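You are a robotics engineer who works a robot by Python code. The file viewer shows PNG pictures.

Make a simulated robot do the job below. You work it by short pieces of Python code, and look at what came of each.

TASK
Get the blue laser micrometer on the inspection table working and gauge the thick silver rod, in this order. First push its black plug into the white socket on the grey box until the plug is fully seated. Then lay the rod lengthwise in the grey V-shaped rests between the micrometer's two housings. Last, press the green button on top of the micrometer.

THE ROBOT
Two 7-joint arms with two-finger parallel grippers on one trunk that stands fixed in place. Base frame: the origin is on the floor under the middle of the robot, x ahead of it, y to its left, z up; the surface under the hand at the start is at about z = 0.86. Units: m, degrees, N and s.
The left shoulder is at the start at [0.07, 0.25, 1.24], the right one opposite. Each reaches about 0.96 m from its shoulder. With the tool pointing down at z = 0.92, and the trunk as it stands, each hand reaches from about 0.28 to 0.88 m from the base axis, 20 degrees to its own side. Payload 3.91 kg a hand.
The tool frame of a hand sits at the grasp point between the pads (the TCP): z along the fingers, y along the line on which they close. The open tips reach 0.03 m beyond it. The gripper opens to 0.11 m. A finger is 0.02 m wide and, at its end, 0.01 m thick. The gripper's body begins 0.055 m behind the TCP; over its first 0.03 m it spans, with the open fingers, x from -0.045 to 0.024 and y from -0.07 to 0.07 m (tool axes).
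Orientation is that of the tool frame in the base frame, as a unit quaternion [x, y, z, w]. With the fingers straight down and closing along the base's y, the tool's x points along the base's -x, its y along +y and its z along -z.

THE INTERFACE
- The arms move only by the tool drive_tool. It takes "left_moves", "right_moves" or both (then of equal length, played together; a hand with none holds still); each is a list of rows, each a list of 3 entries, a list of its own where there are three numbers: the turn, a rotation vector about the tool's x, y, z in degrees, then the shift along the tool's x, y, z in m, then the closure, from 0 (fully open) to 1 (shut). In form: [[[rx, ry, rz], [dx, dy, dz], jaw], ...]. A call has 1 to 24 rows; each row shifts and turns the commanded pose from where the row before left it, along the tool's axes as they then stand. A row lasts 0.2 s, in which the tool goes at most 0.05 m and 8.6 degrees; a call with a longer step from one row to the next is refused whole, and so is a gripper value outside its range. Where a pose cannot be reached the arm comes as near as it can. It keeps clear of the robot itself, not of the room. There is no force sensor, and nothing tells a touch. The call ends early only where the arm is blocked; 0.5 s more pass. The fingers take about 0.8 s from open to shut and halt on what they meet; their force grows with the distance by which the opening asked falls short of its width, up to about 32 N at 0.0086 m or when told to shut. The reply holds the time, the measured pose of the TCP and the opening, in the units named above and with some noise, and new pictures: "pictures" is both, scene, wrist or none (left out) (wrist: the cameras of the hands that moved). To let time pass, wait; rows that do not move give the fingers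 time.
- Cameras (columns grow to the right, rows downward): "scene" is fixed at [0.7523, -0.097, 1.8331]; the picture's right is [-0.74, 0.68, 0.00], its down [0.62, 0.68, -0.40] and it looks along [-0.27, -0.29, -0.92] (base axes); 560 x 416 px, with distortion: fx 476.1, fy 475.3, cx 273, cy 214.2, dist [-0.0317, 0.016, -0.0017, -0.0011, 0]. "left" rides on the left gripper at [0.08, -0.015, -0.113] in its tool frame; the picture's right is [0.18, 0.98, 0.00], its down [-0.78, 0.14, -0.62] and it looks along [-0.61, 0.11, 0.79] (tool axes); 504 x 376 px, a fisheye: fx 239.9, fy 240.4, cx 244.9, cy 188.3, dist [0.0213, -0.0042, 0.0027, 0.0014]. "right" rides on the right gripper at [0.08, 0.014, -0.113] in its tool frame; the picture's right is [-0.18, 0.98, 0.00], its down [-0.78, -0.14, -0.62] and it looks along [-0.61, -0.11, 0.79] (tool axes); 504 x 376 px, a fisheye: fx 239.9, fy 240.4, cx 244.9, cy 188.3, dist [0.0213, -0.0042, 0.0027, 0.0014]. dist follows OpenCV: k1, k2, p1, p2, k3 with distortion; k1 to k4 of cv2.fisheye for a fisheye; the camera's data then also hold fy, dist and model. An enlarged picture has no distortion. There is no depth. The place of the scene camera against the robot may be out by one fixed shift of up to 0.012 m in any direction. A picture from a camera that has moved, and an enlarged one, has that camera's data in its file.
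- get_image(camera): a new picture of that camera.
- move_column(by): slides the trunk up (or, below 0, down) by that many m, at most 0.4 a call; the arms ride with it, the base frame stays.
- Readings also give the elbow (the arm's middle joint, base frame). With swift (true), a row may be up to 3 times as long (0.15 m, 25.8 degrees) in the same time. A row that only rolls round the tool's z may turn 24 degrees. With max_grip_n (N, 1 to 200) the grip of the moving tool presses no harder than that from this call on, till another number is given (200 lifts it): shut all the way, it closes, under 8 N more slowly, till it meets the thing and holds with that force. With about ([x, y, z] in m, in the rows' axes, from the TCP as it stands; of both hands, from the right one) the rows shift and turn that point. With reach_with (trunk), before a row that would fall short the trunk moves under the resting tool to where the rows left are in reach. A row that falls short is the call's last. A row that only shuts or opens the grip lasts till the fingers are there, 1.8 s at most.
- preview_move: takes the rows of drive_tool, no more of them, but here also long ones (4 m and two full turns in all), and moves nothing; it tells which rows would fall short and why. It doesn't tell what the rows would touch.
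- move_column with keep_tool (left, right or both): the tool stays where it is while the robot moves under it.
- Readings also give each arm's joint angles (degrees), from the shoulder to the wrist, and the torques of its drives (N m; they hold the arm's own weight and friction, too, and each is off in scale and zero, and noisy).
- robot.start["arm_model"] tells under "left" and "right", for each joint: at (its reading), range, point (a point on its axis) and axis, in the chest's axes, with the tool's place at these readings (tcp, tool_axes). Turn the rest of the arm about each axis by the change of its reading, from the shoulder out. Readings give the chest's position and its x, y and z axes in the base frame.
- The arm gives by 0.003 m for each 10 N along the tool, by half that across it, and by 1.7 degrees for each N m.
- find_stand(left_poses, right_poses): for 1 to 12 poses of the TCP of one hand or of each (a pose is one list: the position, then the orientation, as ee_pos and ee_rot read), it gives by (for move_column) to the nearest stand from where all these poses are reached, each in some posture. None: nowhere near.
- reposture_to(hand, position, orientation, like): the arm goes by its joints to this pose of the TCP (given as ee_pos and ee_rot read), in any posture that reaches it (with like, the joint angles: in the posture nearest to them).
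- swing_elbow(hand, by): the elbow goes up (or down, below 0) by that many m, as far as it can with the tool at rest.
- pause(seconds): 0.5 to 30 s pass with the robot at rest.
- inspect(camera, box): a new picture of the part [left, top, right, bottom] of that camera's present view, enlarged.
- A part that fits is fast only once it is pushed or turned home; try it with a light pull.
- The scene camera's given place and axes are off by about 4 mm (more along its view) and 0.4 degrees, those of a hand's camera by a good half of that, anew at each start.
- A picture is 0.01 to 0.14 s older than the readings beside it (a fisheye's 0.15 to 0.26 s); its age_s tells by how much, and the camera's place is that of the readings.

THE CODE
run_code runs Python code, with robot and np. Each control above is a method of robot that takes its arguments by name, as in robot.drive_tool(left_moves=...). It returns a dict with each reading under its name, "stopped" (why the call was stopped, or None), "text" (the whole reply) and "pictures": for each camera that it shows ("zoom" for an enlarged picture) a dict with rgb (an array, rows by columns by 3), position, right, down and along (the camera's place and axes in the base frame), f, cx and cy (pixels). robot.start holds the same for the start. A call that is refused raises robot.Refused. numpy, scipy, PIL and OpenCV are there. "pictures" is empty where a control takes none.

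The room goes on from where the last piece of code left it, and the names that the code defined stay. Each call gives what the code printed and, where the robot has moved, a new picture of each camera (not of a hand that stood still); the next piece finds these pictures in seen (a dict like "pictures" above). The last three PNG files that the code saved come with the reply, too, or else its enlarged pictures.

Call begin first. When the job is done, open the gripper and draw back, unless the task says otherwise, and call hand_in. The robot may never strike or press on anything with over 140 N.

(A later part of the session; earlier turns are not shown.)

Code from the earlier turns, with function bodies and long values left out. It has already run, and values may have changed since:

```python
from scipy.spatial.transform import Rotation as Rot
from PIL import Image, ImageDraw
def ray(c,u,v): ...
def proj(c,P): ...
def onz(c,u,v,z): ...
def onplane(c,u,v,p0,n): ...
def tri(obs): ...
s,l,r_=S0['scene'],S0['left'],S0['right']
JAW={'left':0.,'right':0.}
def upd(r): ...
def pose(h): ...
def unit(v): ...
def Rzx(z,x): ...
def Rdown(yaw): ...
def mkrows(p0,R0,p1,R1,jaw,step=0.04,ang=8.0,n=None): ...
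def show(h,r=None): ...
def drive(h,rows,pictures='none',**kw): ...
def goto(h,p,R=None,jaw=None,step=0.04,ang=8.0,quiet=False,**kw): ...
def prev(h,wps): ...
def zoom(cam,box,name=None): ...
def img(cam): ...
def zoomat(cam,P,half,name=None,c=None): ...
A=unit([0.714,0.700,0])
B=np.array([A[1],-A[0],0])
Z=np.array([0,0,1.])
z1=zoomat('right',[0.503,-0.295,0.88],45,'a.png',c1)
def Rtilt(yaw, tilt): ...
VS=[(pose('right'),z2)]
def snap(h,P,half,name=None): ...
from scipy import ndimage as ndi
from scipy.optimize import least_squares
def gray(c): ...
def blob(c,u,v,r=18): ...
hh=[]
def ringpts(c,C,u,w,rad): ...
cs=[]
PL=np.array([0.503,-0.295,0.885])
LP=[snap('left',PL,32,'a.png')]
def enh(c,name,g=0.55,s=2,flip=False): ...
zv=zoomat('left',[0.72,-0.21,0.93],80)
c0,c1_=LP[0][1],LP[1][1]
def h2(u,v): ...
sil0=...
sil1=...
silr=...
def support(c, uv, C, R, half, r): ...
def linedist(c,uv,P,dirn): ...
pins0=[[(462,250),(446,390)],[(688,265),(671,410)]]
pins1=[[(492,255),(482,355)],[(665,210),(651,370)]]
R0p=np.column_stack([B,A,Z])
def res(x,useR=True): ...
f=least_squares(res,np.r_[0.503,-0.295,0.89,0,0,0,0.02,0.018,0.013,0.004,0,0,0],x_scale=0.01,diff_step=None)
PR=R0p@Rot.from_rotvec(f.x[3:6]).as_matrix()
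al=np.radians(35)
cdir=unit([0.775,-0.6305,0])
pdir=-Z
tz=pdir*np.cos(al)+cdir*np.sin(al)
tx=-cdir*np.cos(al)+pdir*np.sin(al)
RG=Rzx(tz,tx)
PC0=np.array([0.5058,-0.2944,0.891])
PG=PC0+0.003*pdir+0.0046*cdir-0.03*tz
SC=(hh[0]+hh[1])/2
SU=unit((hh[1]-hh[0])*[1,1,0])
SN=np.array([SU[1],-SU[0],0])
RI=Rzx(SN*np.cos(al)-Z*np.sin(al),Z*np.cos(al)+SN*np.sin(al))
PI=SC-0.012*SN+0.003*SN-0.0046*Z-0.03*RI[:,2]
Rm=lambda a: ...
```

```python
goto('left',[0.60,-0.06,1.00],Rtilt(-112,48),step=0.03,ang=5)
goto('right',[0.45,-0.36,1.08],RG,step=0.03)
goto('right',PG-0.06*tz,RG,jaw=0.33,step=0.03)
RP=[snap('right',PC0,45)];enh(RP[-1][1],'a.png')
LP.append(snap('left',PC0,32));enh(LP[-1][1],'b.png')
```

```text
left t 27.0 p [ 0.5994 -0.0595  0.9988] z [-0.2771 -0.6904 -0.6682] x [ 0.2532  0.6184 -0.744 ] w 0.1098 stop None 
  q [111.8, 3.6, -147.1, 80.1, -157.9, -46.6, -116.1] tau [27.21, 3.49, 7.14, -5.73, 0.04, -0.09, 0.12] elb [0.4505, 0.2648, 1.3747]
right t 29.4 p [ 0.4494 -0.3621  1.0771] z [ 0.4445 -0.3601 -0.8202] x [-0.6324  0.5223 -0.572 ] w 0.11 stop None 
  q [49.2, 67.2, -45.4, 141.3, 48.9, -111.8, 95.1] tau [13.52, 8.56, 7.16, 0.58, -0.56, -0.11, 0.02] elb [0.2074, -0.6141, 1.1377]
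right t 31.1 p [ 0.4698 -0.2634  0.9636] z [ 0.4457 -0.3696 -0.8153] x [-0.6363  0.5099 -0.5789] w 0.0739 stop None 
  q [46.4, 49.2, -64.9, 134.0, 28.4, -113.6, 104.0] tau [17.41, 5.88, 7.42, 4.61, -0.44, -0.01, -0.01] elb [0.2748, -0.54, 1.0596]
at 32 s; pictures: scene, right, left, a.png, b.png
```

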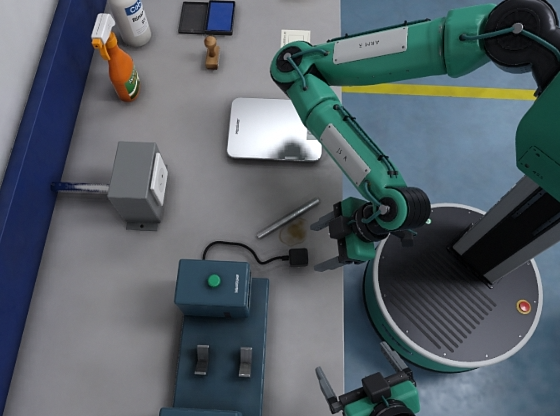

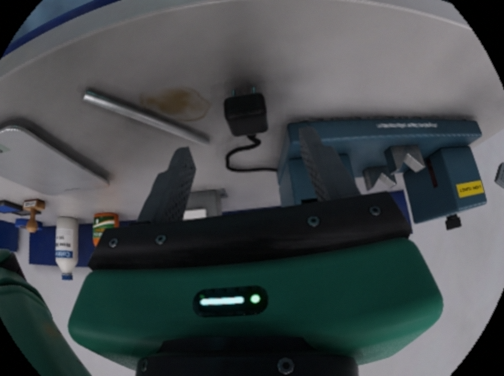

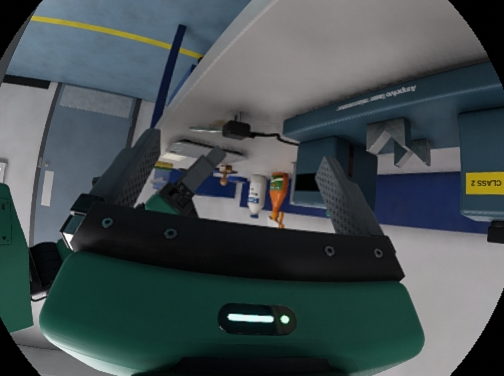

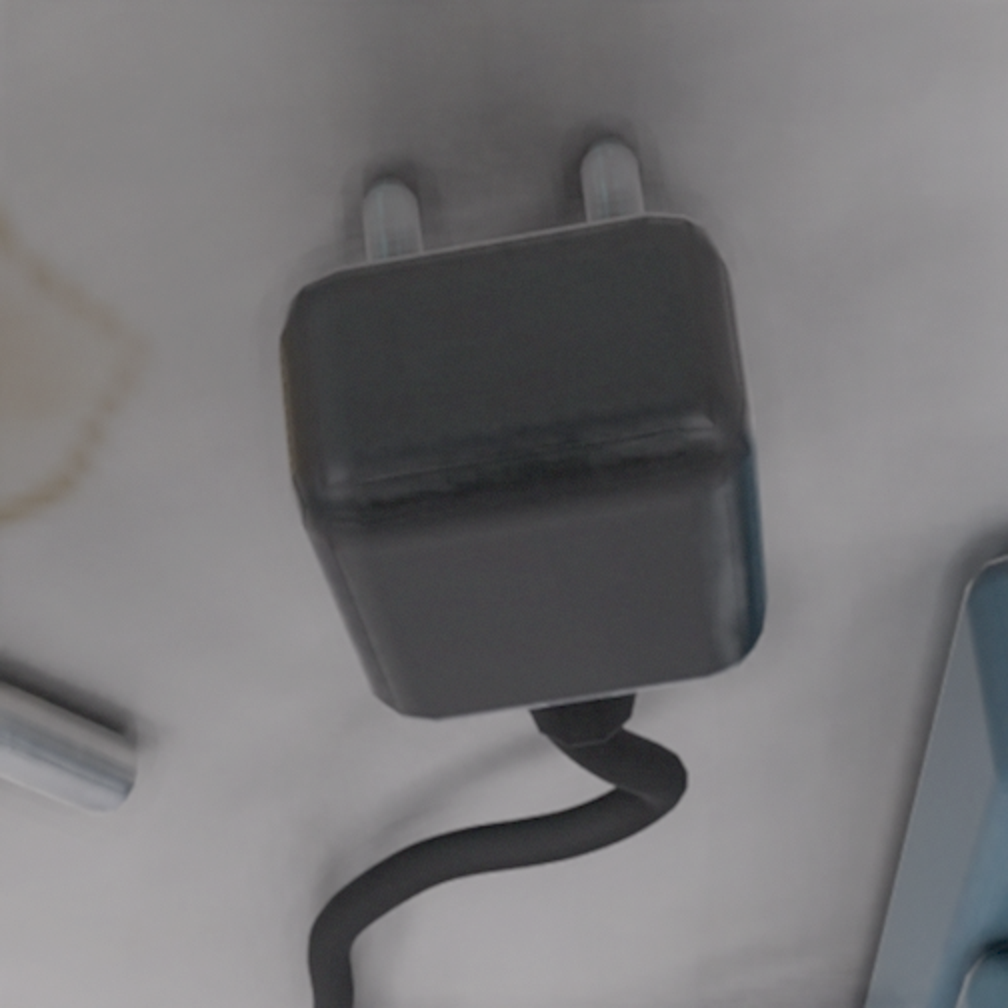

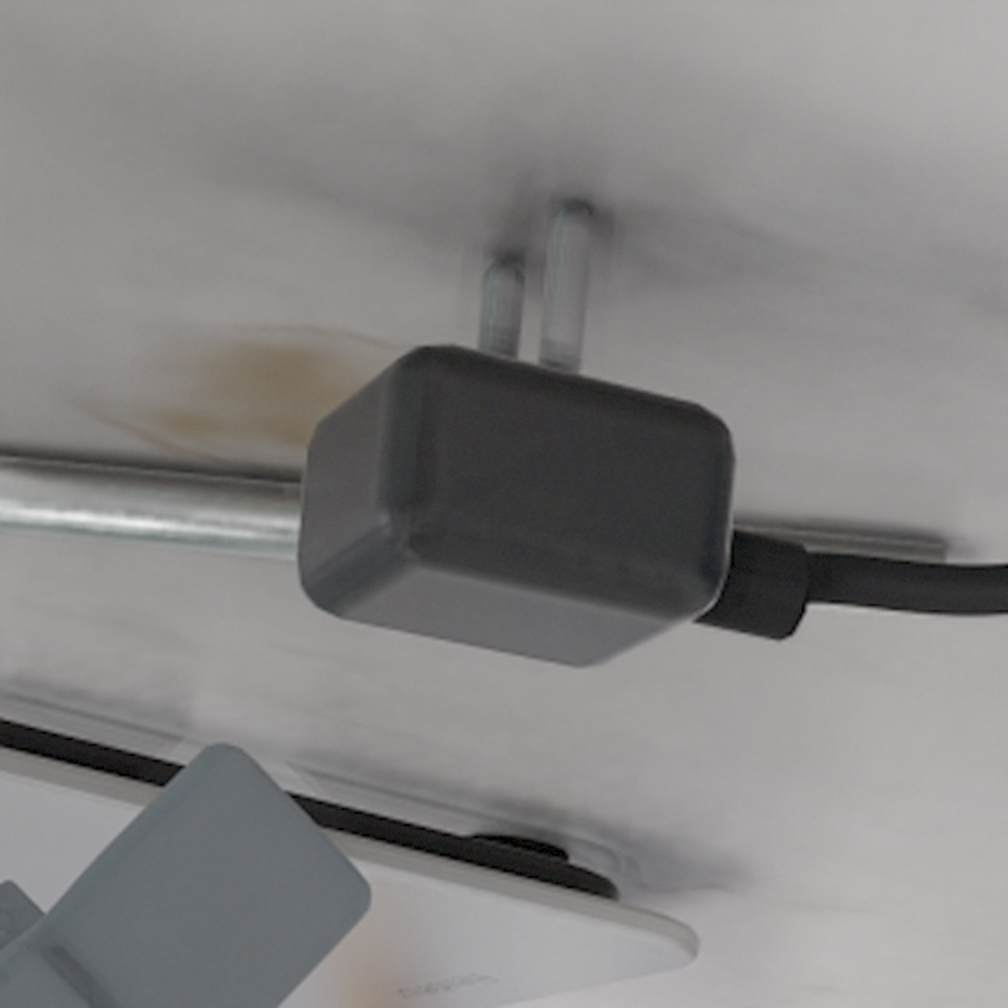

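```python
c2_=LP[2][1];cr=RP[0][1]
sil2=[(440,345),(520,362),(620,385),(700,403),(728,425),(735,455),(730,530),(715,602),(660,637),(590,665),(560,662),(450,642),(340,617),(305,595),(298,560),(302,490),(312,435),(360,393),(410,353)]
silr2=[(345,268),(480,241),(560,226),(660,214),(705,230),(728,275),(742,380),(756,500),(766,610),(755,650),(730,668),(660,688),(500,712),(435,718),(400,711),(372,685),(335,600),(300,510),(285,410),(280,345),(297,293)]
pins2=[[(504,285),(498,345)],[(571,230),(561,345)]];pinsr=[[(390,210),(394,250)],[(610,170),(614,208)]]
views=[(c0,sil0,pins0),(c1_,sil1,pins1),(c2_,sil2,pins2),(cr,silr2,pinsr)]
def res(x):
    R=R0p@Rot.from_rotvec(x[3:6]).as_matrix();half=x[6:9];r=x[9];off=x[10];e=[]
    for i,(c,sl,pp) in enumerate(views):
        d=x[11+3*i:14+3*i];C=x[:3]+d
        for uv in sl:e.append(support(c,h2(*uv),C,R,half,r))
        for sg,q in zip([-1,1],pp):
            for uv in q:e.append(2*linedist(c,h2(*uv),C+R@np.array([off,sg*0.0095,0]),R[:,2]))
        e+=list(d*0.2)
    return np.array(e)*1000
f=least_squares(res,np.r_[f.x[:11],np.zeros(12)],x_scale=0.01)
print(f.x[:11],np.degrees(f.x[3:6]),np.abs(f.fun).max(),f.fun.std());print(f.x[11:].reshape(4,3))
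PC=f.x[:3];PR=R0p@Rot.from_rotvec(f.x[3:6]).as_matrix();PH=f.x[6:9];PRAD=f.x[9];print(PR)
r=upd(robot.swing_elbow(hand='right',by=0.15));show('right')
```

```text
[ 0.5063 -0.2916  0.8907 -0.0061  0.0525  0.1039  0.0201  0.0177  0.012   0.006   0.0001] [-0.3494  3.0109  5.9548] 0.6823822314831757 0.17152043048800936
[[-0.0021  0.0002  0.0021]
 [ 0.0002  0.0007  0.0013]
 [ 0.0006 -0.0003  0.    ]
 [ 0.0013 -0.0006 -0.0034]]
[[ 0.7693  0.6375  0.0428]
 [-0.6368  0.7704 -0.031 ]
 [-0.0527 -0.0034  0.9986]]
right t 33.9 p [ 0.4702 -0.2632  0.9634] z [ 0.4479 -0.3683 -0.8147] x [-0.6352  0.5101 -0.5799] w 0.0739 stop None 
  q [82.2, 51.4, -104.7, 134.0, 42.6, -99.3, 124.5] tau [18.05, 1.82, 7.6, 1.87, -0.45, -0.33, 0.0] elb [0.3293, -0.5516, 1.1986]
at 34 s; pictures: scene
```

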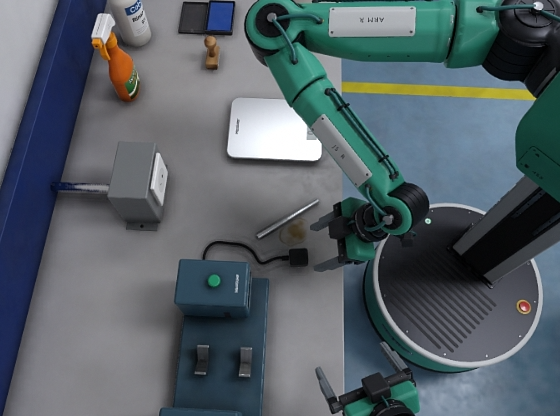

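```python
cdir=PR[:,0];pdir=-PR[:,2]
tz=pdir*np.cos(al)+cdir*np.sin(al);tx=-cdir*np.cos(al)+pdir*np.sin(al)
RG=Rzx(tz,tx);PC0=np.array([0.5062,-0.2922,0.891])
PG=PC0+0.003*pdir+0.0046*cdir-0.03*tz;print(PG,tz)
goto('right',PG-0.03*tz,RG,step=0.015)
goto('right',PG-0.003*tz,RG,step=0.01)
RP.append(snap('right',PC0,75));enh(RP[-1][1],'a.png')
LP.append(snap('left',PC0,32));enh(LP[-1][1],'b.png');show('right')
```

```text
[ 0.4974 -0.2848  0.9132] [ 0.4062 -0.3398 -0.8483]
right t 35.0 p [ 0.4865 -0.2742  0.9387] z [ 0.4027 -0.3322 -0.8529] x [-0.6598  0.5405 -0.522 ] w 0.0739 stop None 
  q [80.7, 53.0, -105.1, 129.5, 43.5, -93.0, 121.6] tau [18.22, 2.17, 7.63, 2.43, -0.47, -0.14, -0.03] elb [0.3213, -0.5587, 1.1975]
right t 36.0 p [ 0.4966 -0.284   0.9139] z [ 0.406  -0.3418 -0.8476] x [-0.6549  0.538  -0.5307] w 0.0739 stop None 
  q [78.3, 53.3, -106.2, 126.6, 40.2, -90.2, 120.8] tau [18.22, 2.41, 8.02, 3.06, -0.55, -0.3, 0.03] elb [0.3175, -0.559, 1.1861]
right t 37.0 p [ 0.4964 -0.2839  0.9142] z [ 0.4067 -0.34   -0.8479] x [-0.6548  0.5386 -0.5301] w 0.0739 stop None 
  q [78.3, 53.3, -106.2, 126.6, 40.2, -90.2, 120.8] tau [19.22, 1.74, 8.13, 2.61, -0.43, -0.24, -0.01] elb [0.3175, -0.559, 1.1861]
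at 37 s; pictures: scene, right, a.png, b.png
```

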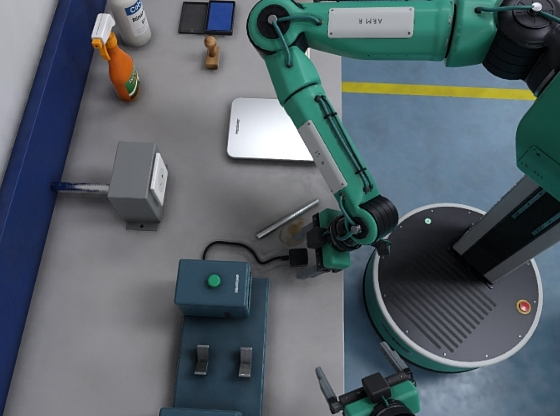

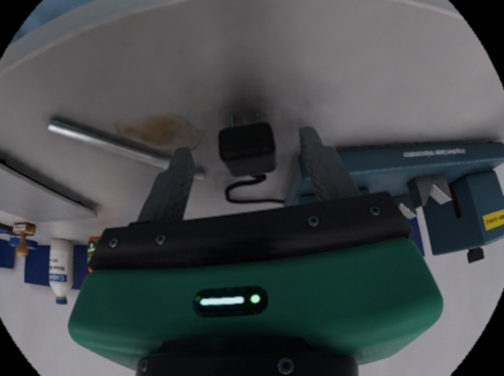

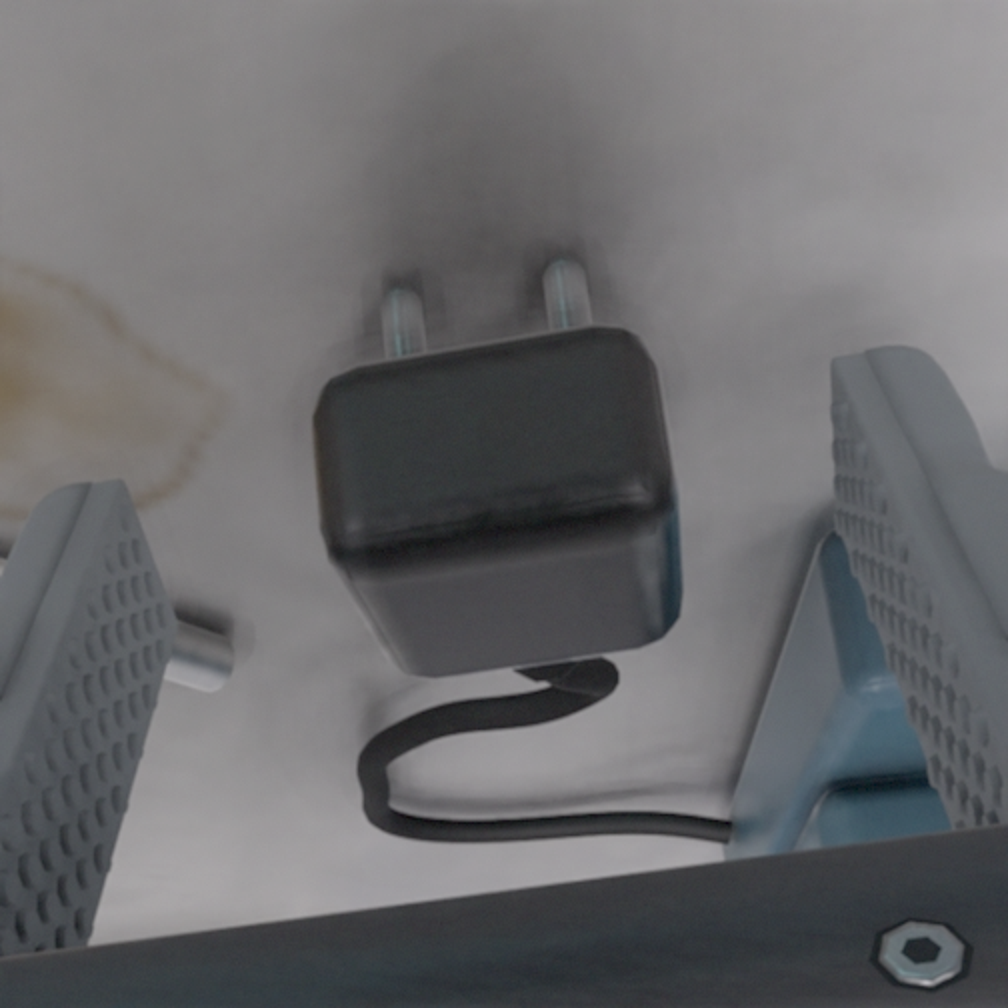

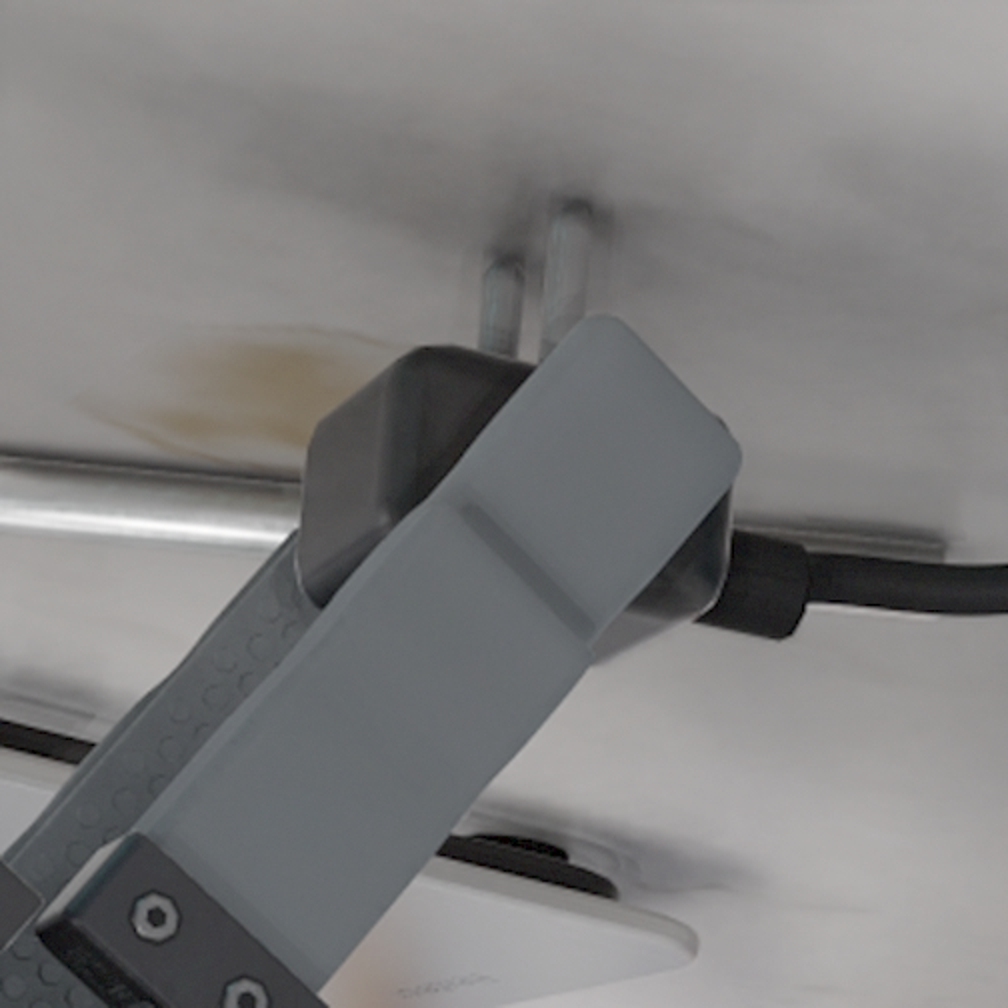

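```python
def grip(h,jaw,n=1,**kw):
    JAW[h]=jaw; r=drive(h,[[[0,0,0],[0,0,0],float(jaw)]]*n,**kw); show(h); return r
grip('right',1-0.043/0.11)
RP.append(snap('right',PC0,55));enh(RP[-1][1],'a.png')
LP.append(snap('left',PC0,32));enh(LP[-1][1],'b.png');show('right')
```

```text
right t 37.5 p [ 0.4967 -0.2842  0.9141] z [ 0.4075 -0.3383 -0.8483] x [-0.6548  0.5393 -0.5296] w 0.0429 stop None 
  q [78.3, 53.4, -106.2, 126.6, 40.2, -90.1, 120.7] tau [18.64, 1.68, 8.28, 2.76, -0.42, -0.2, -0.01] elb [0.3171, -0.5604, 1.1851]
right t 38.5 p [ 0.4967 -0.2842  0.9141] z [ 0.4075 -0.3383 -0.8483] x [-0.6548  0.5393 -0.5296] w 0.0429 stop None 
  q [78.3, 53.4, -106.2, 126.6, 40.2, -90.1, 120.7] tau [18.45, 1.68, 7.94, 2.36, -0.52, -0.28, 0.0] elb [0.3171, -0.5604, 1.1851]
at 39 s; pictures: scene, right, a.png, b.png
```

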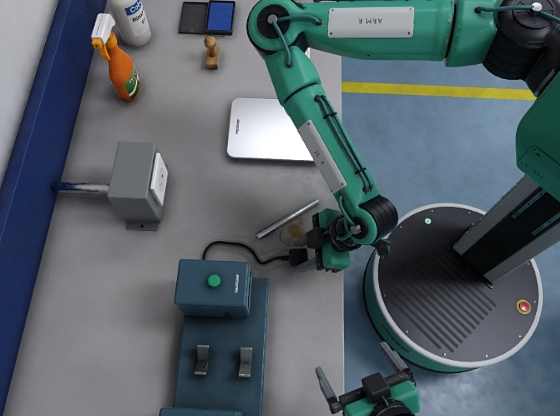

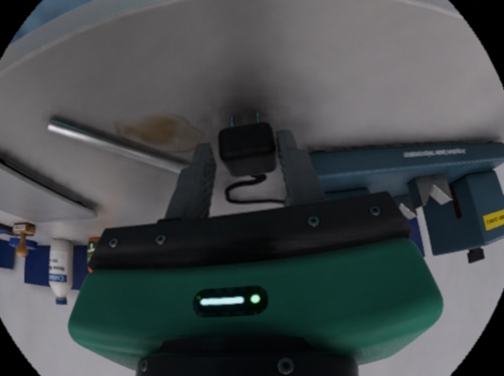

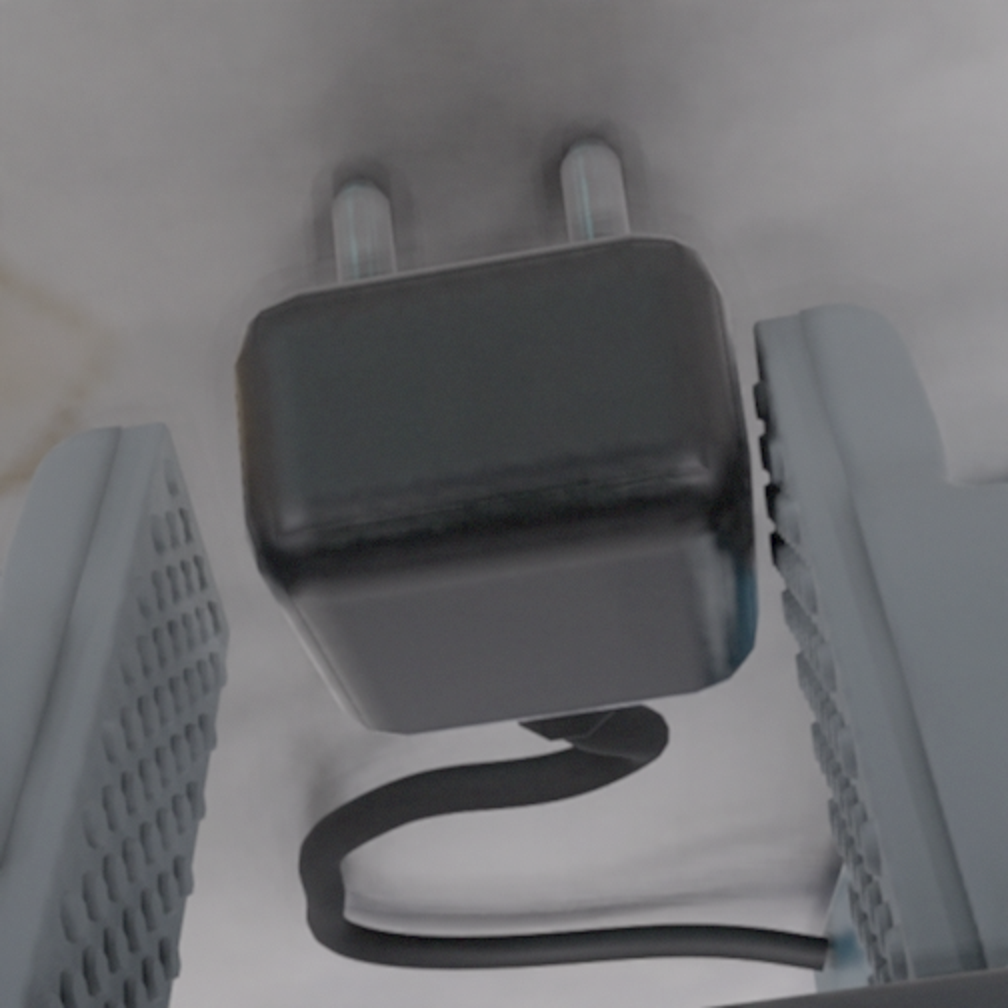

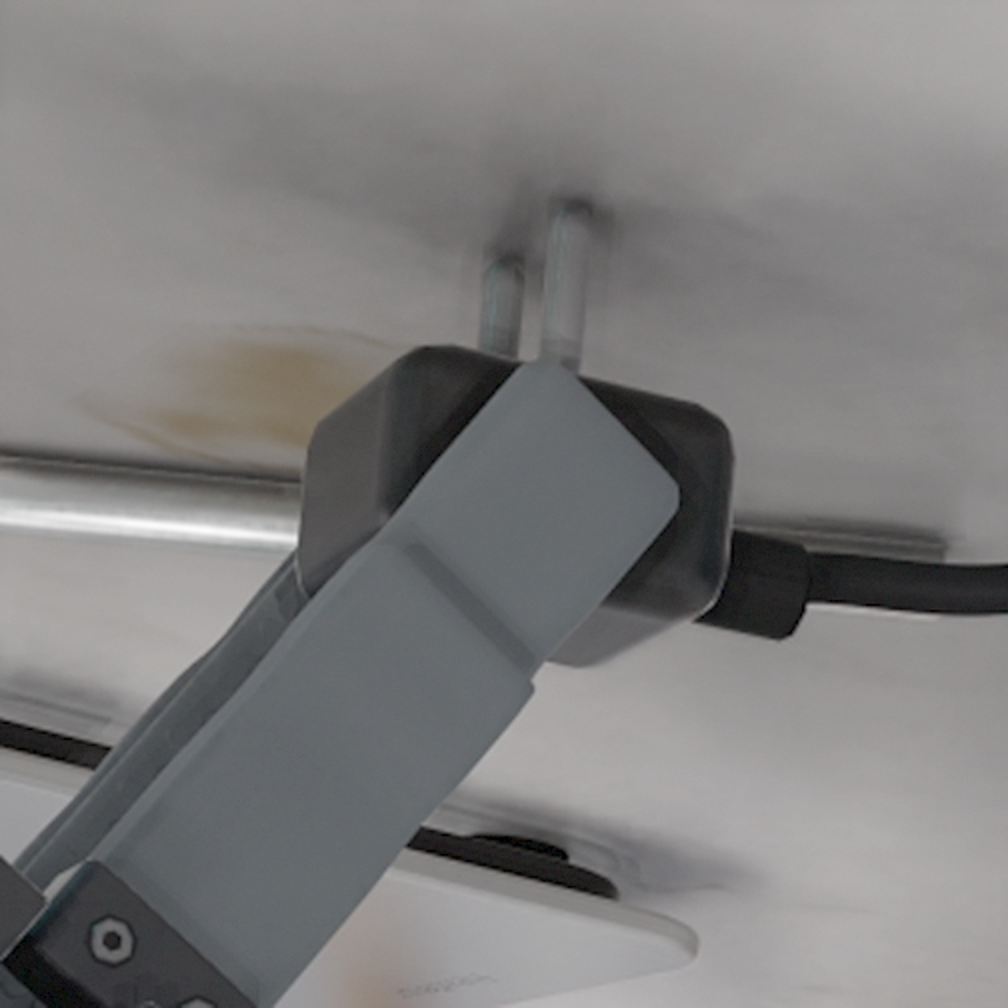

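```python
drive('right',[[[0,0,0],[0,0.0015,0],JAW['right']],[[0,0,0],[0,0,0],JAW['right']]])
grip('right',1.0,max_grip_n=60)
p,R=pose('right')
goto('right',p+0.04*Z,step=0.012)
RP.append(snap('right',PC0+0.04*Z,55));enh(RP[-1][1],'a.png')
LP.append(snap('left',PC0+0.04*Z,32));enh(LP[-1][1],'b.png');show('right')
```

```text
right t 39.9 p [ 0.4974 -0.2807  0.9152] z [ 0.4053 -0.3428 -0.8475] x [-0.6521  0.5412 -0.5308] w 0.0349 stop None 
  q [81.6, 52.9, -108.1, 127.2, 42.2, -90.2, 121.8] tau [18.76, 1.86, 7.54, 3.02, -0.29, -0.15, -0.08] elb [0.3218, -0.5566, 1.1879]
right t 41.2 p [ 0.497  -0.2837  0.9557] z [ 0.406  -0.3411 -0.8478] x [-0.6521  0.5419 -0.5303] w 0.0349 stop None 
  q [84.4, 54.2, -105.5, 129.3, 46.1, -92.6, 119.9] tau [19.18, 1.46, 8.67, 2.34, -0.44, -0.39, -0.01] elb [0.3162, -0.5619, 1.2064]
right t 42.2 p [ 0.4969 -0.2837  0.9557] z [ 0.406  -0.3411 -0.8478] x [-0.6521  0.5419 -0.5303] w 0.0349 stop None 
  q [84.4, 54.2, -105.5, 129.4, 46.1, -92.6, 119.9] tau [18.81, 0.43, 8.67, 2.04, -0.49, -0.34, -0.01] elb [0.3162, -0.5619, 1.2064]
at 42 s; pictures: scene, right, a.png, b.png
```

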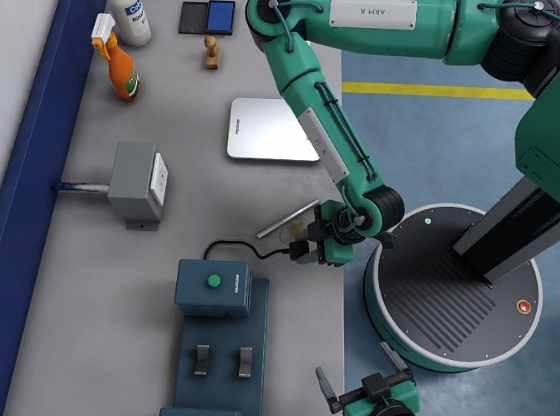

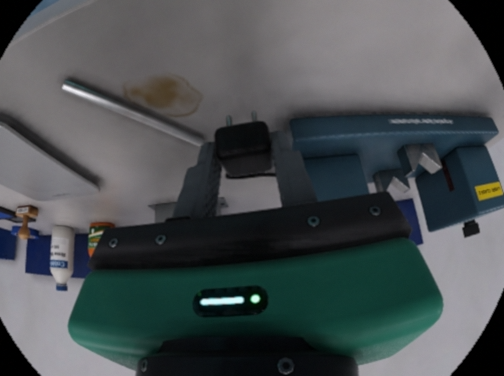

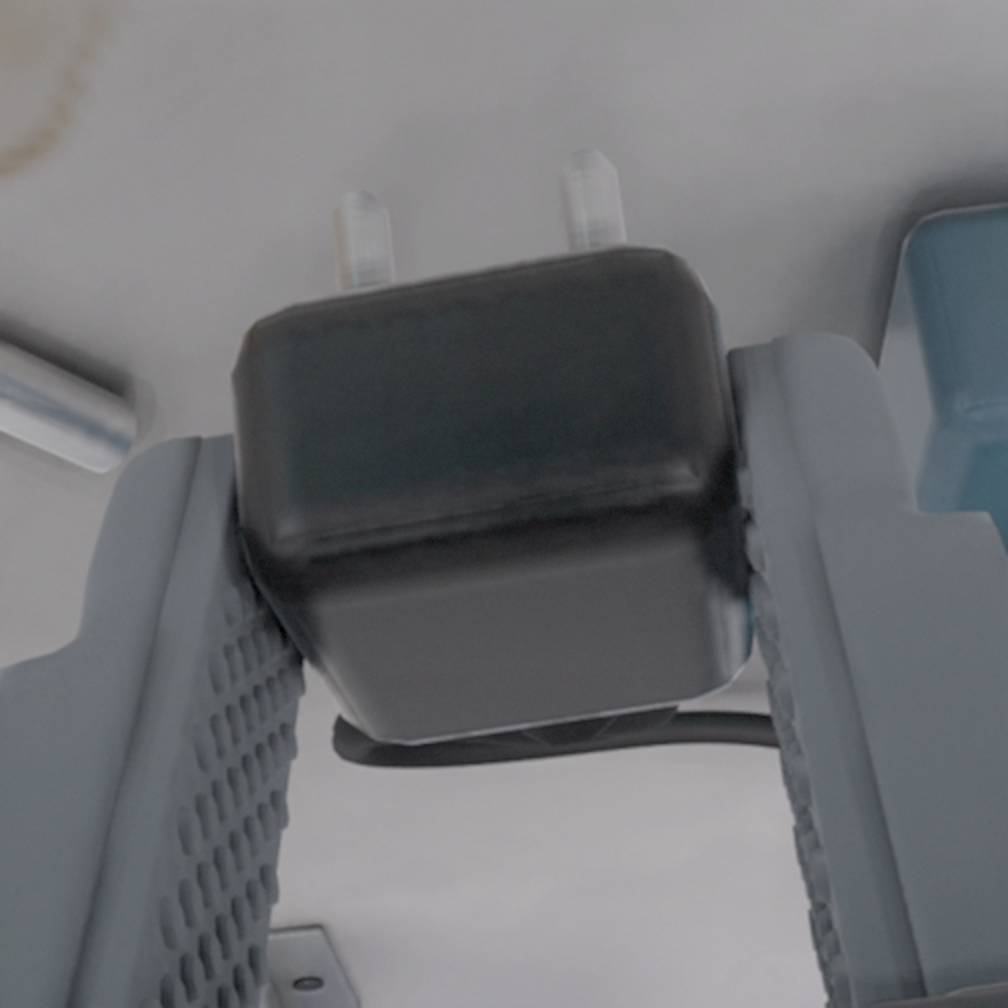

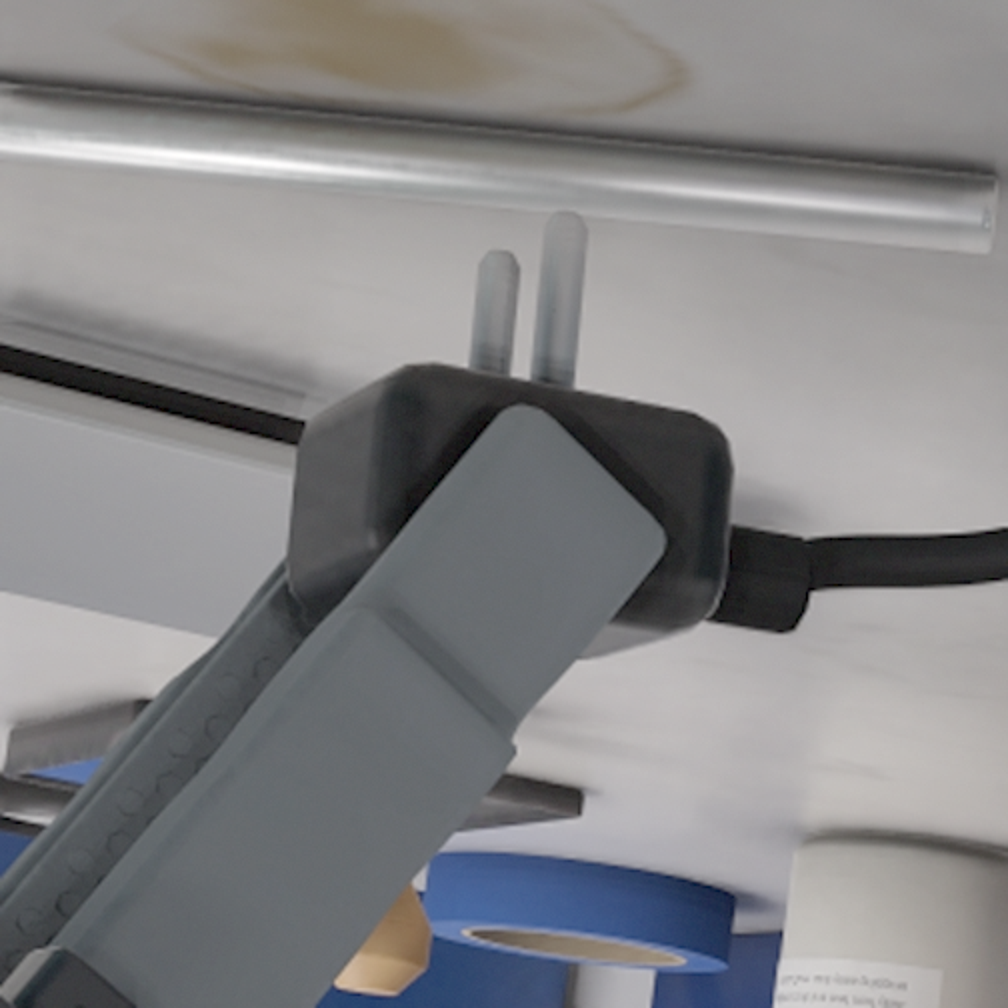

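```python
pT,RT=RP[-1][0];cr=RP[-1][1];cl=LP[-1][1]
silr3=[(300,303),(400,284),(520,261),(600,250),(650,247),(690,268),(717,315),(728,360),(752,645),(735,678),(700,697),(560,722),(415,743),(378,739),(345,705),(300,645),(238,430),(233,375),(248,328)]
pinr3=[[(362,215),(368,278)],[(590,175),(597,238)]]
sill3=[(425,363),(460,366),(600,393),(690,409),(722,428),(734,468),(730,520),(714,610),(690,630),(620,650),(287,560),(293,490),(303,425),(350,395),(400,370)]
pinl3=[[(497,275),(490,360)],[(565,240),(553,372)]]
def plugres(views,C,R,ds,wd=0.2):
    e=[]
    for (c,sl,pp),d in zip(views,ds):
        for uv in sl:e.append(support(c,h2(*uv),C+d,R,PH,PRAD))
        for sg,q in zip([-1,1],pp):
            for uv in q:e.append(2*linedist(c,h2(*uv),C+d+R@np.array([0,sg*0.0095,0]),R[:,2]))
    return e
def res(x):
    R=PR@Rot.from_rotvec(x[3:6]).as_matrix()
    return np.array(plugres([(cr,silr3,pinr3),(cl,sill3,pinl3)],x[:3],R,[np.zeros(3),x[6:9]])+list(0.2*x[6:9]))*1000
f=least_squares(res,np.r_[PC+0.04*Z,np.zeros(6)],x_scale=0.01);print(f.x,f.fun.std())
Rp=PR@Rot.from_rotvec(f.x[3:6]).as_matrix()
G_p=RT.T@(f.x[:3]-pT);G_R=RT.T@Rp;print(G_p,'\n',G_R,np.degrees(np.arccos(-G_R[2,2])))
def tb(P):P=np.array(P);return np.array([P@A,P@B,P[2]])
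print('root',tri([(l,113,122),(r_,336,167)]))
for q in [(180,260),(250,262),(248,306),(175,304)]:print(tb(onz(s,*q,1.01)))
print('sock',tb(SC),'plug',tb(PC))
```

```text
[ 0.508  -0.2937  0.9294  0.0062  0.0032 -0.0074 -0.0015  0.0007  0.002 ] 0.1497783625479013
[ 0.0013 -0.0005  0.0303] 
 [[-0.8168 -0.0061 -0.5769]
 [-0.0039  1.     -0.005 ]
 [ 0.5769 -0.0018 -0.8168]] 35.23105309561067
root (array([ 0.6705, -0.4115,  0.8678]), array([0.0059, 0.0059]))
[0.213  0.7785 1.01  ]
[0.2098 0.6517 1.01  ]
[0.2901 0.6493 1.01  ]
[0.2937 0.7767 1.01  ]
sock [0.0235 0.8594 0.9411] plug [0.1574 0.5627 0.8907]
at 42 s; pictures: none, as the robot has not moved
```

```python
def W(a,b,z): return a*A+b*B+z*Z
def tcp_for(pc,R): return np.array(pc)-R@G_p
Rm=lambda a,t=45:Rtilt(-43,t)@Rot.from_euler('z',a,degrees=True).as_matrix()
# wanted plug frame at the socket: cord down, pins along SN
RPS=np.column_stack([-Z,np.cross(-SN,-Z),-SN]);print(np.linalg.det(RPS),np.linalg.det(G_R))
RI=RPS@G_R.T;print(RI)
wps=[(tcp_for(W(0.11,0.62,0.965),Rm(-30,38)),Rm(-30,38)),(tcp_for(W(0.06,0.68,0.975),Rm(-90)),Rm(-90)),(tcp_for(W(0.035,0.74,0.965),Rm(-140,50)),Rm(-140,50)),(tcp_for(SC-0.075*SN+0.005*Z,RI),RI),(tcp_for(SC-0.012*SN,RI),RI)]
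prev('right',wps)
for p,R in wps[:2]: goto('right',p,R,step=0.015,ang=6)
```

```text
0.9999999999999999 1.0000000000000002
[[ 0.4122 -0.7035  0.5789]
 [-0.4036 -0.7106 -0.5763]
 [ 0.8168  0.0039 -0.5769]]
every row is in reach
right t 43.8 p [ 0.5004 -0.3527  0.9904] z [ 0.4496 -0.4258 -0.7852] x [-0.8399  0.0977 -0.5339] w 0.0349 stop None 
  q [91.6, 63.0, -110.9, 131.3, 42.5, -91.8, 87.0] tau [16.6, 0.32, 8.28, 1.83, -0.76, -0.31, -0.1] elb [0.268, -0.5955, 1.2422]
right t 46.4 p [ 0.5025 -0.4265  0.9943] z [ 0.5155 -0.4779 -0.7112] x [-0.6826 -0.7308 -0.0037] w 0.035 stop None 
  q [98.5, 72.1, -120.7, 130.5, 33.0, -85.4, 22.4] tau [15.04, -2.57, 8.24, 1.21, -0.94, -0.24, -0.01] elb [0.2085, -0.6277, 1.2509]
at 46 s; pictures: scene, right
```

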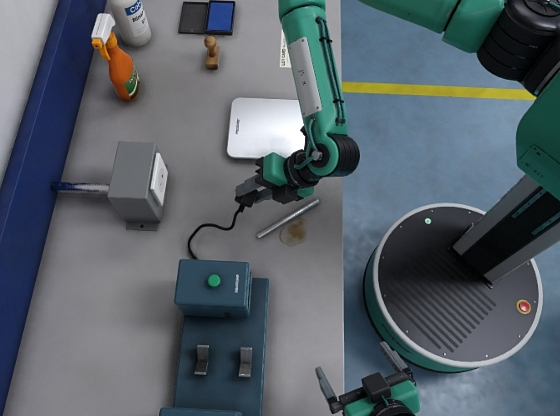

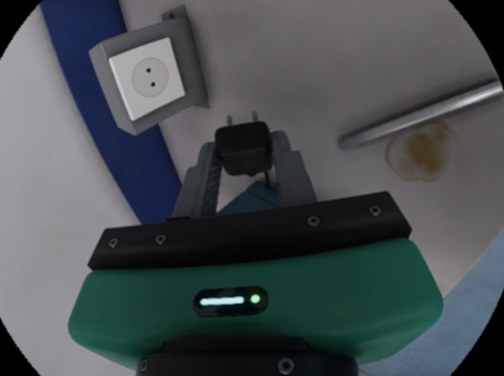

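```python
VS.append(snap('right',SC,45))
goto('right',*wps[2],step=0.015,ang=6)
VS.append(snap('right',SC,50))
goto('right',*wps[3],step=0.015,ang=6)
VS.append(snap('right',SC,60,'a.png'))
prev('left',[(W(0.22,0.45,1.02),Rtilt(-85,50)),(W(0.155,0.60,0.99),Rtilt(-72,55))])
```

```text
right t 49.2 p [ 0.5279 -0.488   0.9839] z [ 0.566  -0.5147 -0.644 ] x [-0.073  -0.8094  0.5827] w 0.035 stop None 
  q [98.0, 77.0, -122.2, 124.4, 25.4, -77.9, -32.2] tau [14.8, -2.44, 8.54, 1.55, -0.84, -0.14, -0.02] elb [0.175, -0.6357, 1.2462]
right t 51.7 p [ 0.5458 -0.5274  0.9624] z [ 0.5791 -0.579  -0.574 ] x [ 0.4104 -0.4014  0.8188] w 0.035 stop None 
  q [99.2, 76.1, -127.0, 118.6, 19.7, -75.4, -69.1] tau [14.67, -3.42, 8.82, 0.95, -0.93, -0.26, 0.08] elb [0.1809, -0.6358, 1.2373]
every row is in reach
at 52 s; pictures: scene, right, a.png
```

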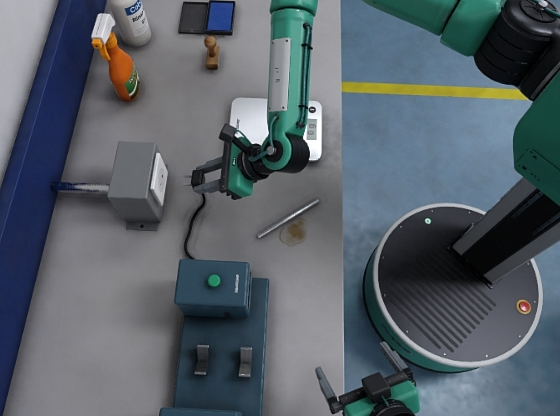

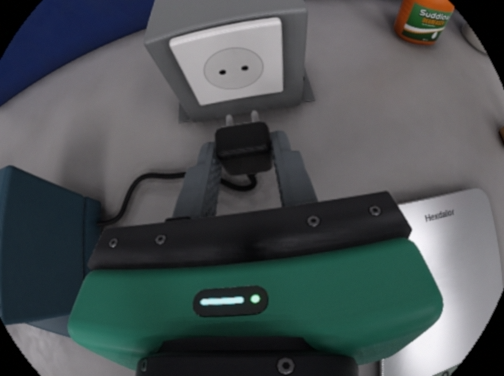

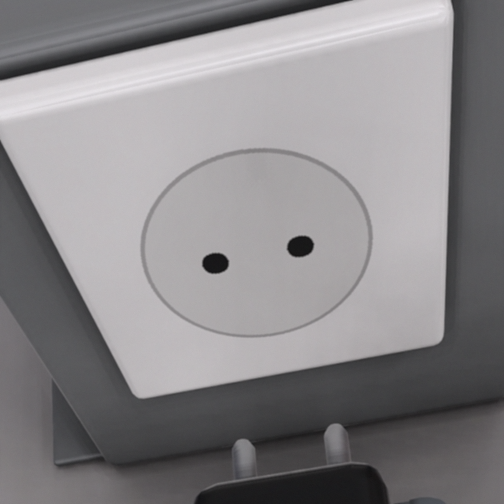

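```python
goto('left',W(0.265,0.53,0.975),Rtilt(-82,55),step=0.025,ang=5)
goto('right',tcp_for(SC-0.043*SN,RI),RI,step=0.01)
VS.append(snap('right',SC-0.005*SN,60,'a.png'))
LS=[snap('left',SC-0.01*SN,32)];enh(LS[-1][1],'b.png',0.8)
zs=zoomat('scene',SC-0.01*SN,46);enh(zs,'c.png',0.8)
```

```text
left t 54.9 p [ 0.5628 -0.1889  0.976 ] z [ 0.114  -0.8081 -0.5779] x [-0.0792  0.5724 -0.8161] w 0.1098 stop None 
  q [101.0, 3.9, -127.0, 91.6, -143.7, -1.7, -115.3] tau [25.19, 3.38, 10.38, -3.08, -0.65, -0.22, 0.18] elb [0.4675, 0.2597, 1.3013]
right t 56.1 p [ 0.5685 -0.5477  0.9572] z [ 0.5791 -0.579  -0.574 ] x [ 0.4104 -0.4014  0.8188] w 0.035 stop None 
  q [101.9, 74.8, -129.4, 113.7, 21.5, -71.2, -70.4] tau [16.1, -3.18, 9.26, 1.24, -0.94, -0.22, 0.12] elb [0.1892, -0.6324, 1.2393]
at 57 s; pictures: scene, right, left, a.png, b.png, c.png
```

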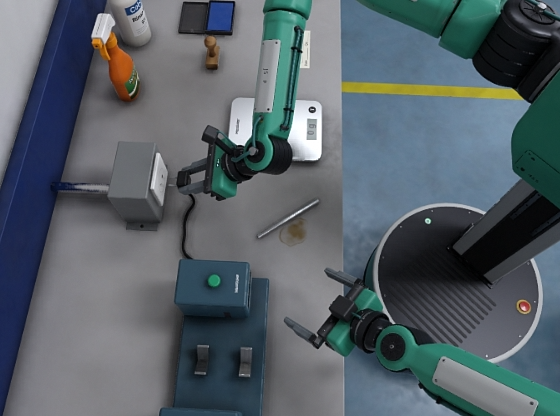

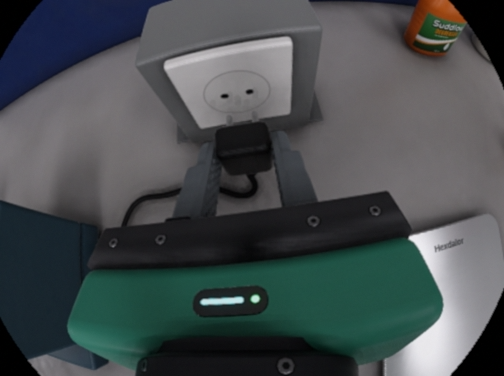

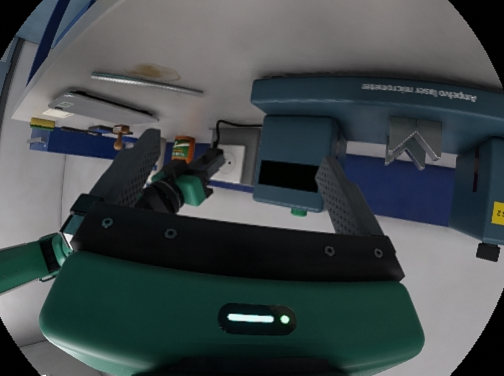

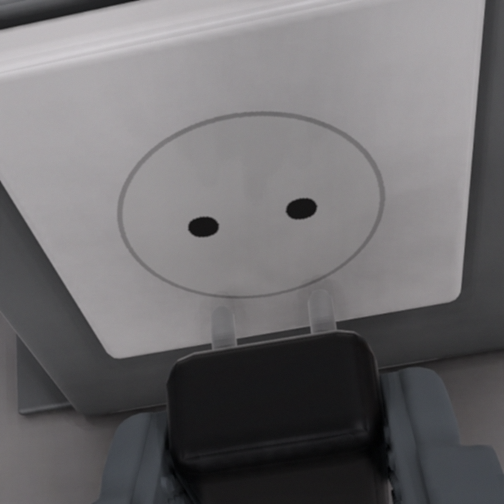

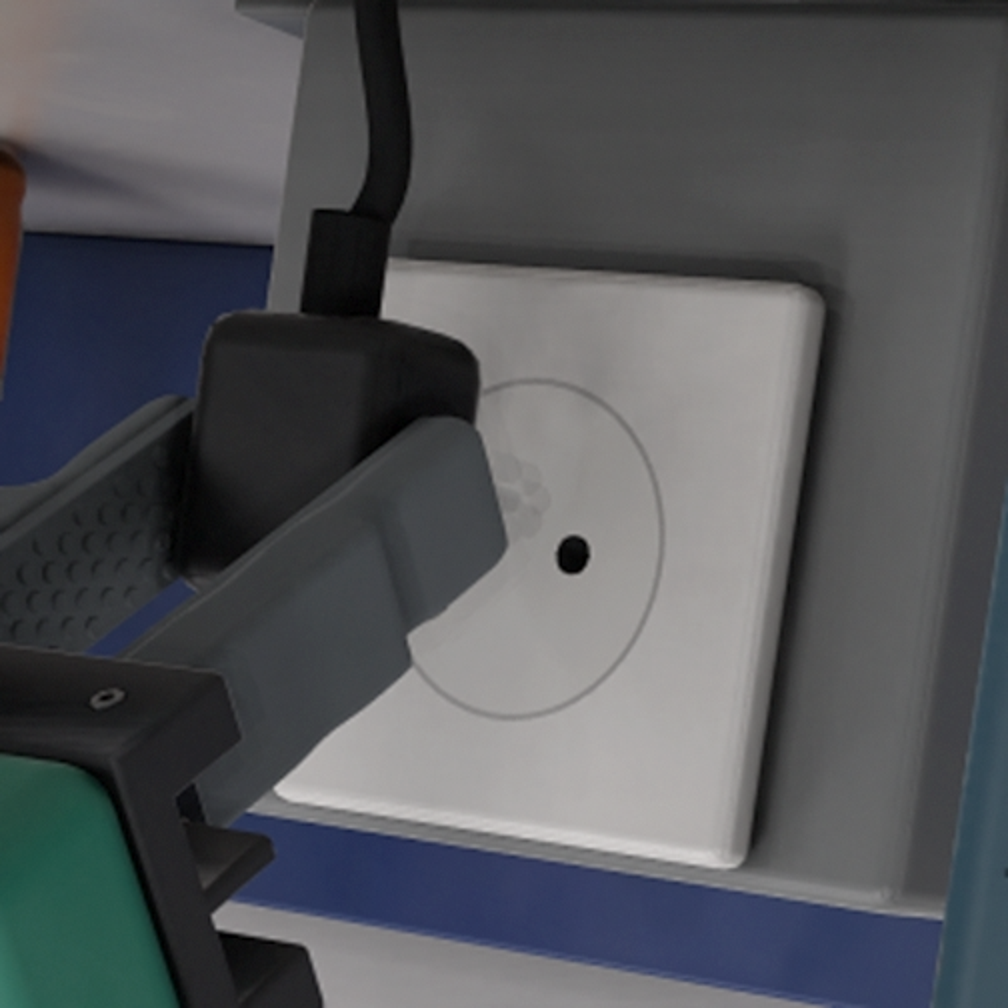

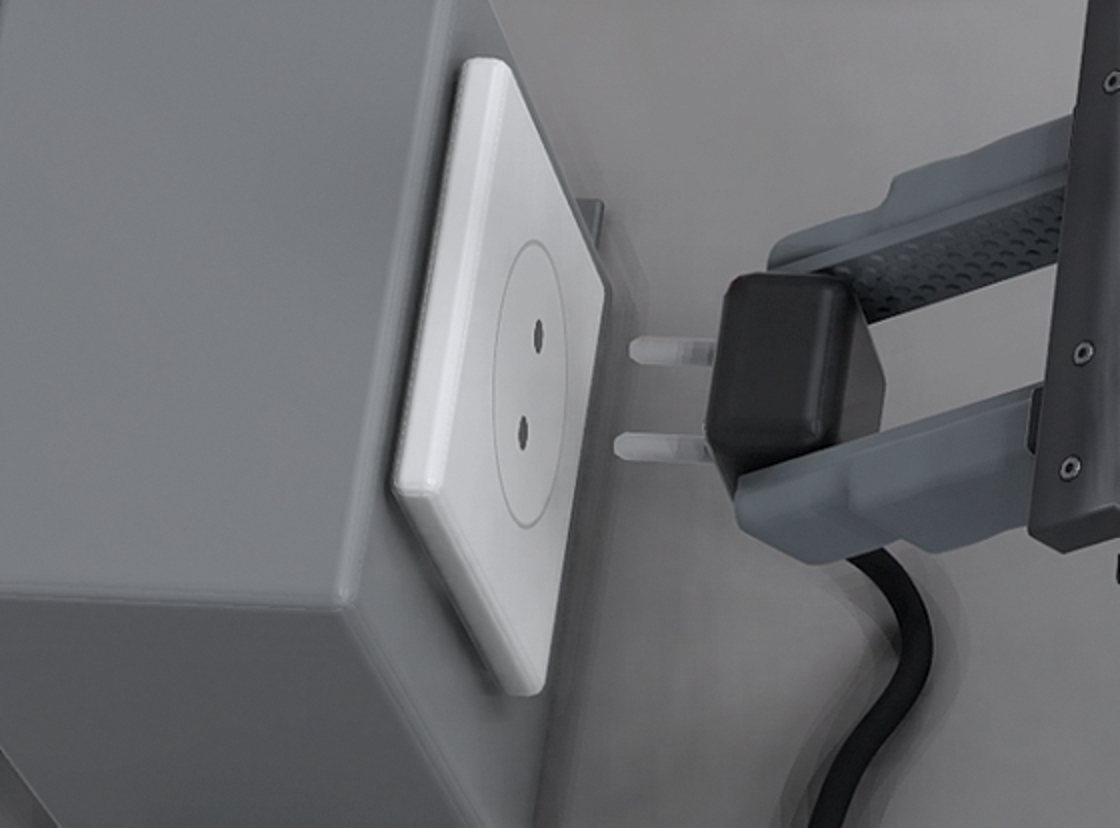

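```python
def corrcam(v,m):
    (p,R),c=v;dR=R@Rot.from_rotvec(m[3:6]).as_matrix()@R.T
    c=dict(c);c['position']=c['position']+R@m[:3]
    for k in('right','down','along'):c[k]=dR@c[k]
    return c
def sockframe(x):
    R=Rot.from_euler('z',x[3]).as_matrix()@Rot.from_euler('x',x[4]).as_matrix();return x[:3],R[:,0],R[:,2]
def autosock(c,C,u,w,both=True):
    hs=[proj(c,C+sg*0.0095*u) for sg in(-1,1)];g=ndi.gaussian_filter(gray(c),3)
    m=(hs[0]+hs[1])/2;dv=(hs[1]-hs[0])/2;best=None
    for du in range(-45,46):
        for dw in range(-45,46):
            q=[m+[du,dw]-dv,m+[du,dw]+dv];sc=max(g[int(a[1]),int(a[0])] for a in q)
            if best is None or sc<best[0]:best=(sc,q)
    rr=int(np.linalg.norm(dv)*0.55)
    hs=[blob(c,*a,r=rr) for a in best[1]];hs=[blob(c,*np.round(a),r=rr) for a in hs]
    P=[onplane(c,*a,C,np.cross(u,w)) for a in hs];sc=np.linalg.norm(P[1]-P[0])/0.019
    return hs,ringpts(c,(P[0]+P[1])/2,u,w,0.025*sc)
OBS=[autosock(v[1],SC,SU,Z) for v in VS[1:]]
def sockres(c,ob,C,u,w,rad):
    hs,rg=ob;e=[];n=np.cross(u,w)
    for sg,a in zip((-1,1),hs):e+=list(3*(proj(c,C+sg*0.0095*u)-a))
    for a in rg:
        P=onplane(c,*a,C,n)-C;e.append(np.linalg.norm(proj(c,C+unit(P)*rad)-a)*np.sign(np.linalg.norm(P)-rad))
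    return e
def res(x):
    C,u,w=sockframe(x);e=[]
    for i,(v,ob) in enumerate(zip(VS[1:],OBS)):
        d=x[12+6*i:18+6*i]
        e+=sockres(corrcam(v,x[6:12]+d),ob,C,u,w,x[5])
        e+=list(d[:3]/0.0004*0.5)+list(d[3:]/0.002*0.5)
    e+=list(x[6:9]/0.003*0.5)+list(x[9:12]/0.005*0.5)
    return np.array(e)
fs=least_squares(res,np.r_[SC,np.radians(45),0,0.025,np.zeros(6+6*len(OBS))],x_scale=0.001,loss='soft_l1',f_scale=0.7,max_nfev=25)
print(fs.x[:3],np.degrees(fs.x[3:5]),fs.x[5],'mount',fs.x[6:9],np.degrees(fs.x[9:12]),np.median(np.abs(fs.fun)),np.abs(fs.fun).max());print(fs.x[12:].reshape(-1,6)*1000)
```

```text
[ 0.6185 -0.5978  0.945 ] [45.0702 -0.0662] 0.02478084378296036 mount [-0.0019 -0.0007 -0.0008] [-0.076  -0.2555  0.0297] 0.10132600881816932 1.5343189284544216
[[ 0.0329  0.0348 -0.0922 -0.6704 -0.2693 -0.1726]
 [ 0.0531  0.0366 -0.6777 -0.0947 -0.4845 -0.1023]
 [-0.0561 -0.0882  0.0186  0.6043 -0.4228  0.3366]
 [-0.1586  0.02   -1.2275  0.9407 -1.5511 -0.726 ]
 [ 0.0911  0.1026  0.0675 -0.2679  0.1081 -0.2768]
 [ 0.3797 -0.1385  0.7526  0.1579  1.1867  0.8981]
 [-0.395   0.05    1.1063 -0.8669  0.781   0.1509]]
at 57 s; pictures: none, as the robot has not moved
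```

```python
SC=fs.x[:3].copy();_,SU,_=sockframe(np.r_[fs.x[:4],0]);SN=np.array([SU[1],-SU[0],0]);MR=fs.x[6:12].copy();RAD=fs.x[5]
RPS=np.column_stack([-Z,np.cross(-SN,-Z),-SN])
cR=corrcam(VS[-1],MR+fs.x[-6:]);pT,RT=VS[-1][0]
# the in-hand view is rigid with the camera: carry the earlier outline over, check with a fresh zoom
zp=zoomat('right',pT+RT@G_p,55);enh(zp,'a.png')
cP=corrcam((VS[-1][0],zp),MR+fs.x[-6:])
im=Image.open('a.png');d=ImageDraw.Draw(im)
def carry(uv,cfrom,cto):
    v=np.array([(uv[0]-cfrom['cx'])/cfrom['f'],(uv[1]-cfrom['cy'])/cfrom['f']]);return v*cto['f']+[cto['cx'],cto['cy']]
for q in silr3+pinr3[0]+pinr3[1]:
    a=carry(h2(*q),cr,zp)*2+0.5;d.ellipse([a[0]-2,a[1]-2,a[0]+2,a[1]+2],fill='red')
im.save('a.png')
```

```text
at 57 s; pictures: a.png
```

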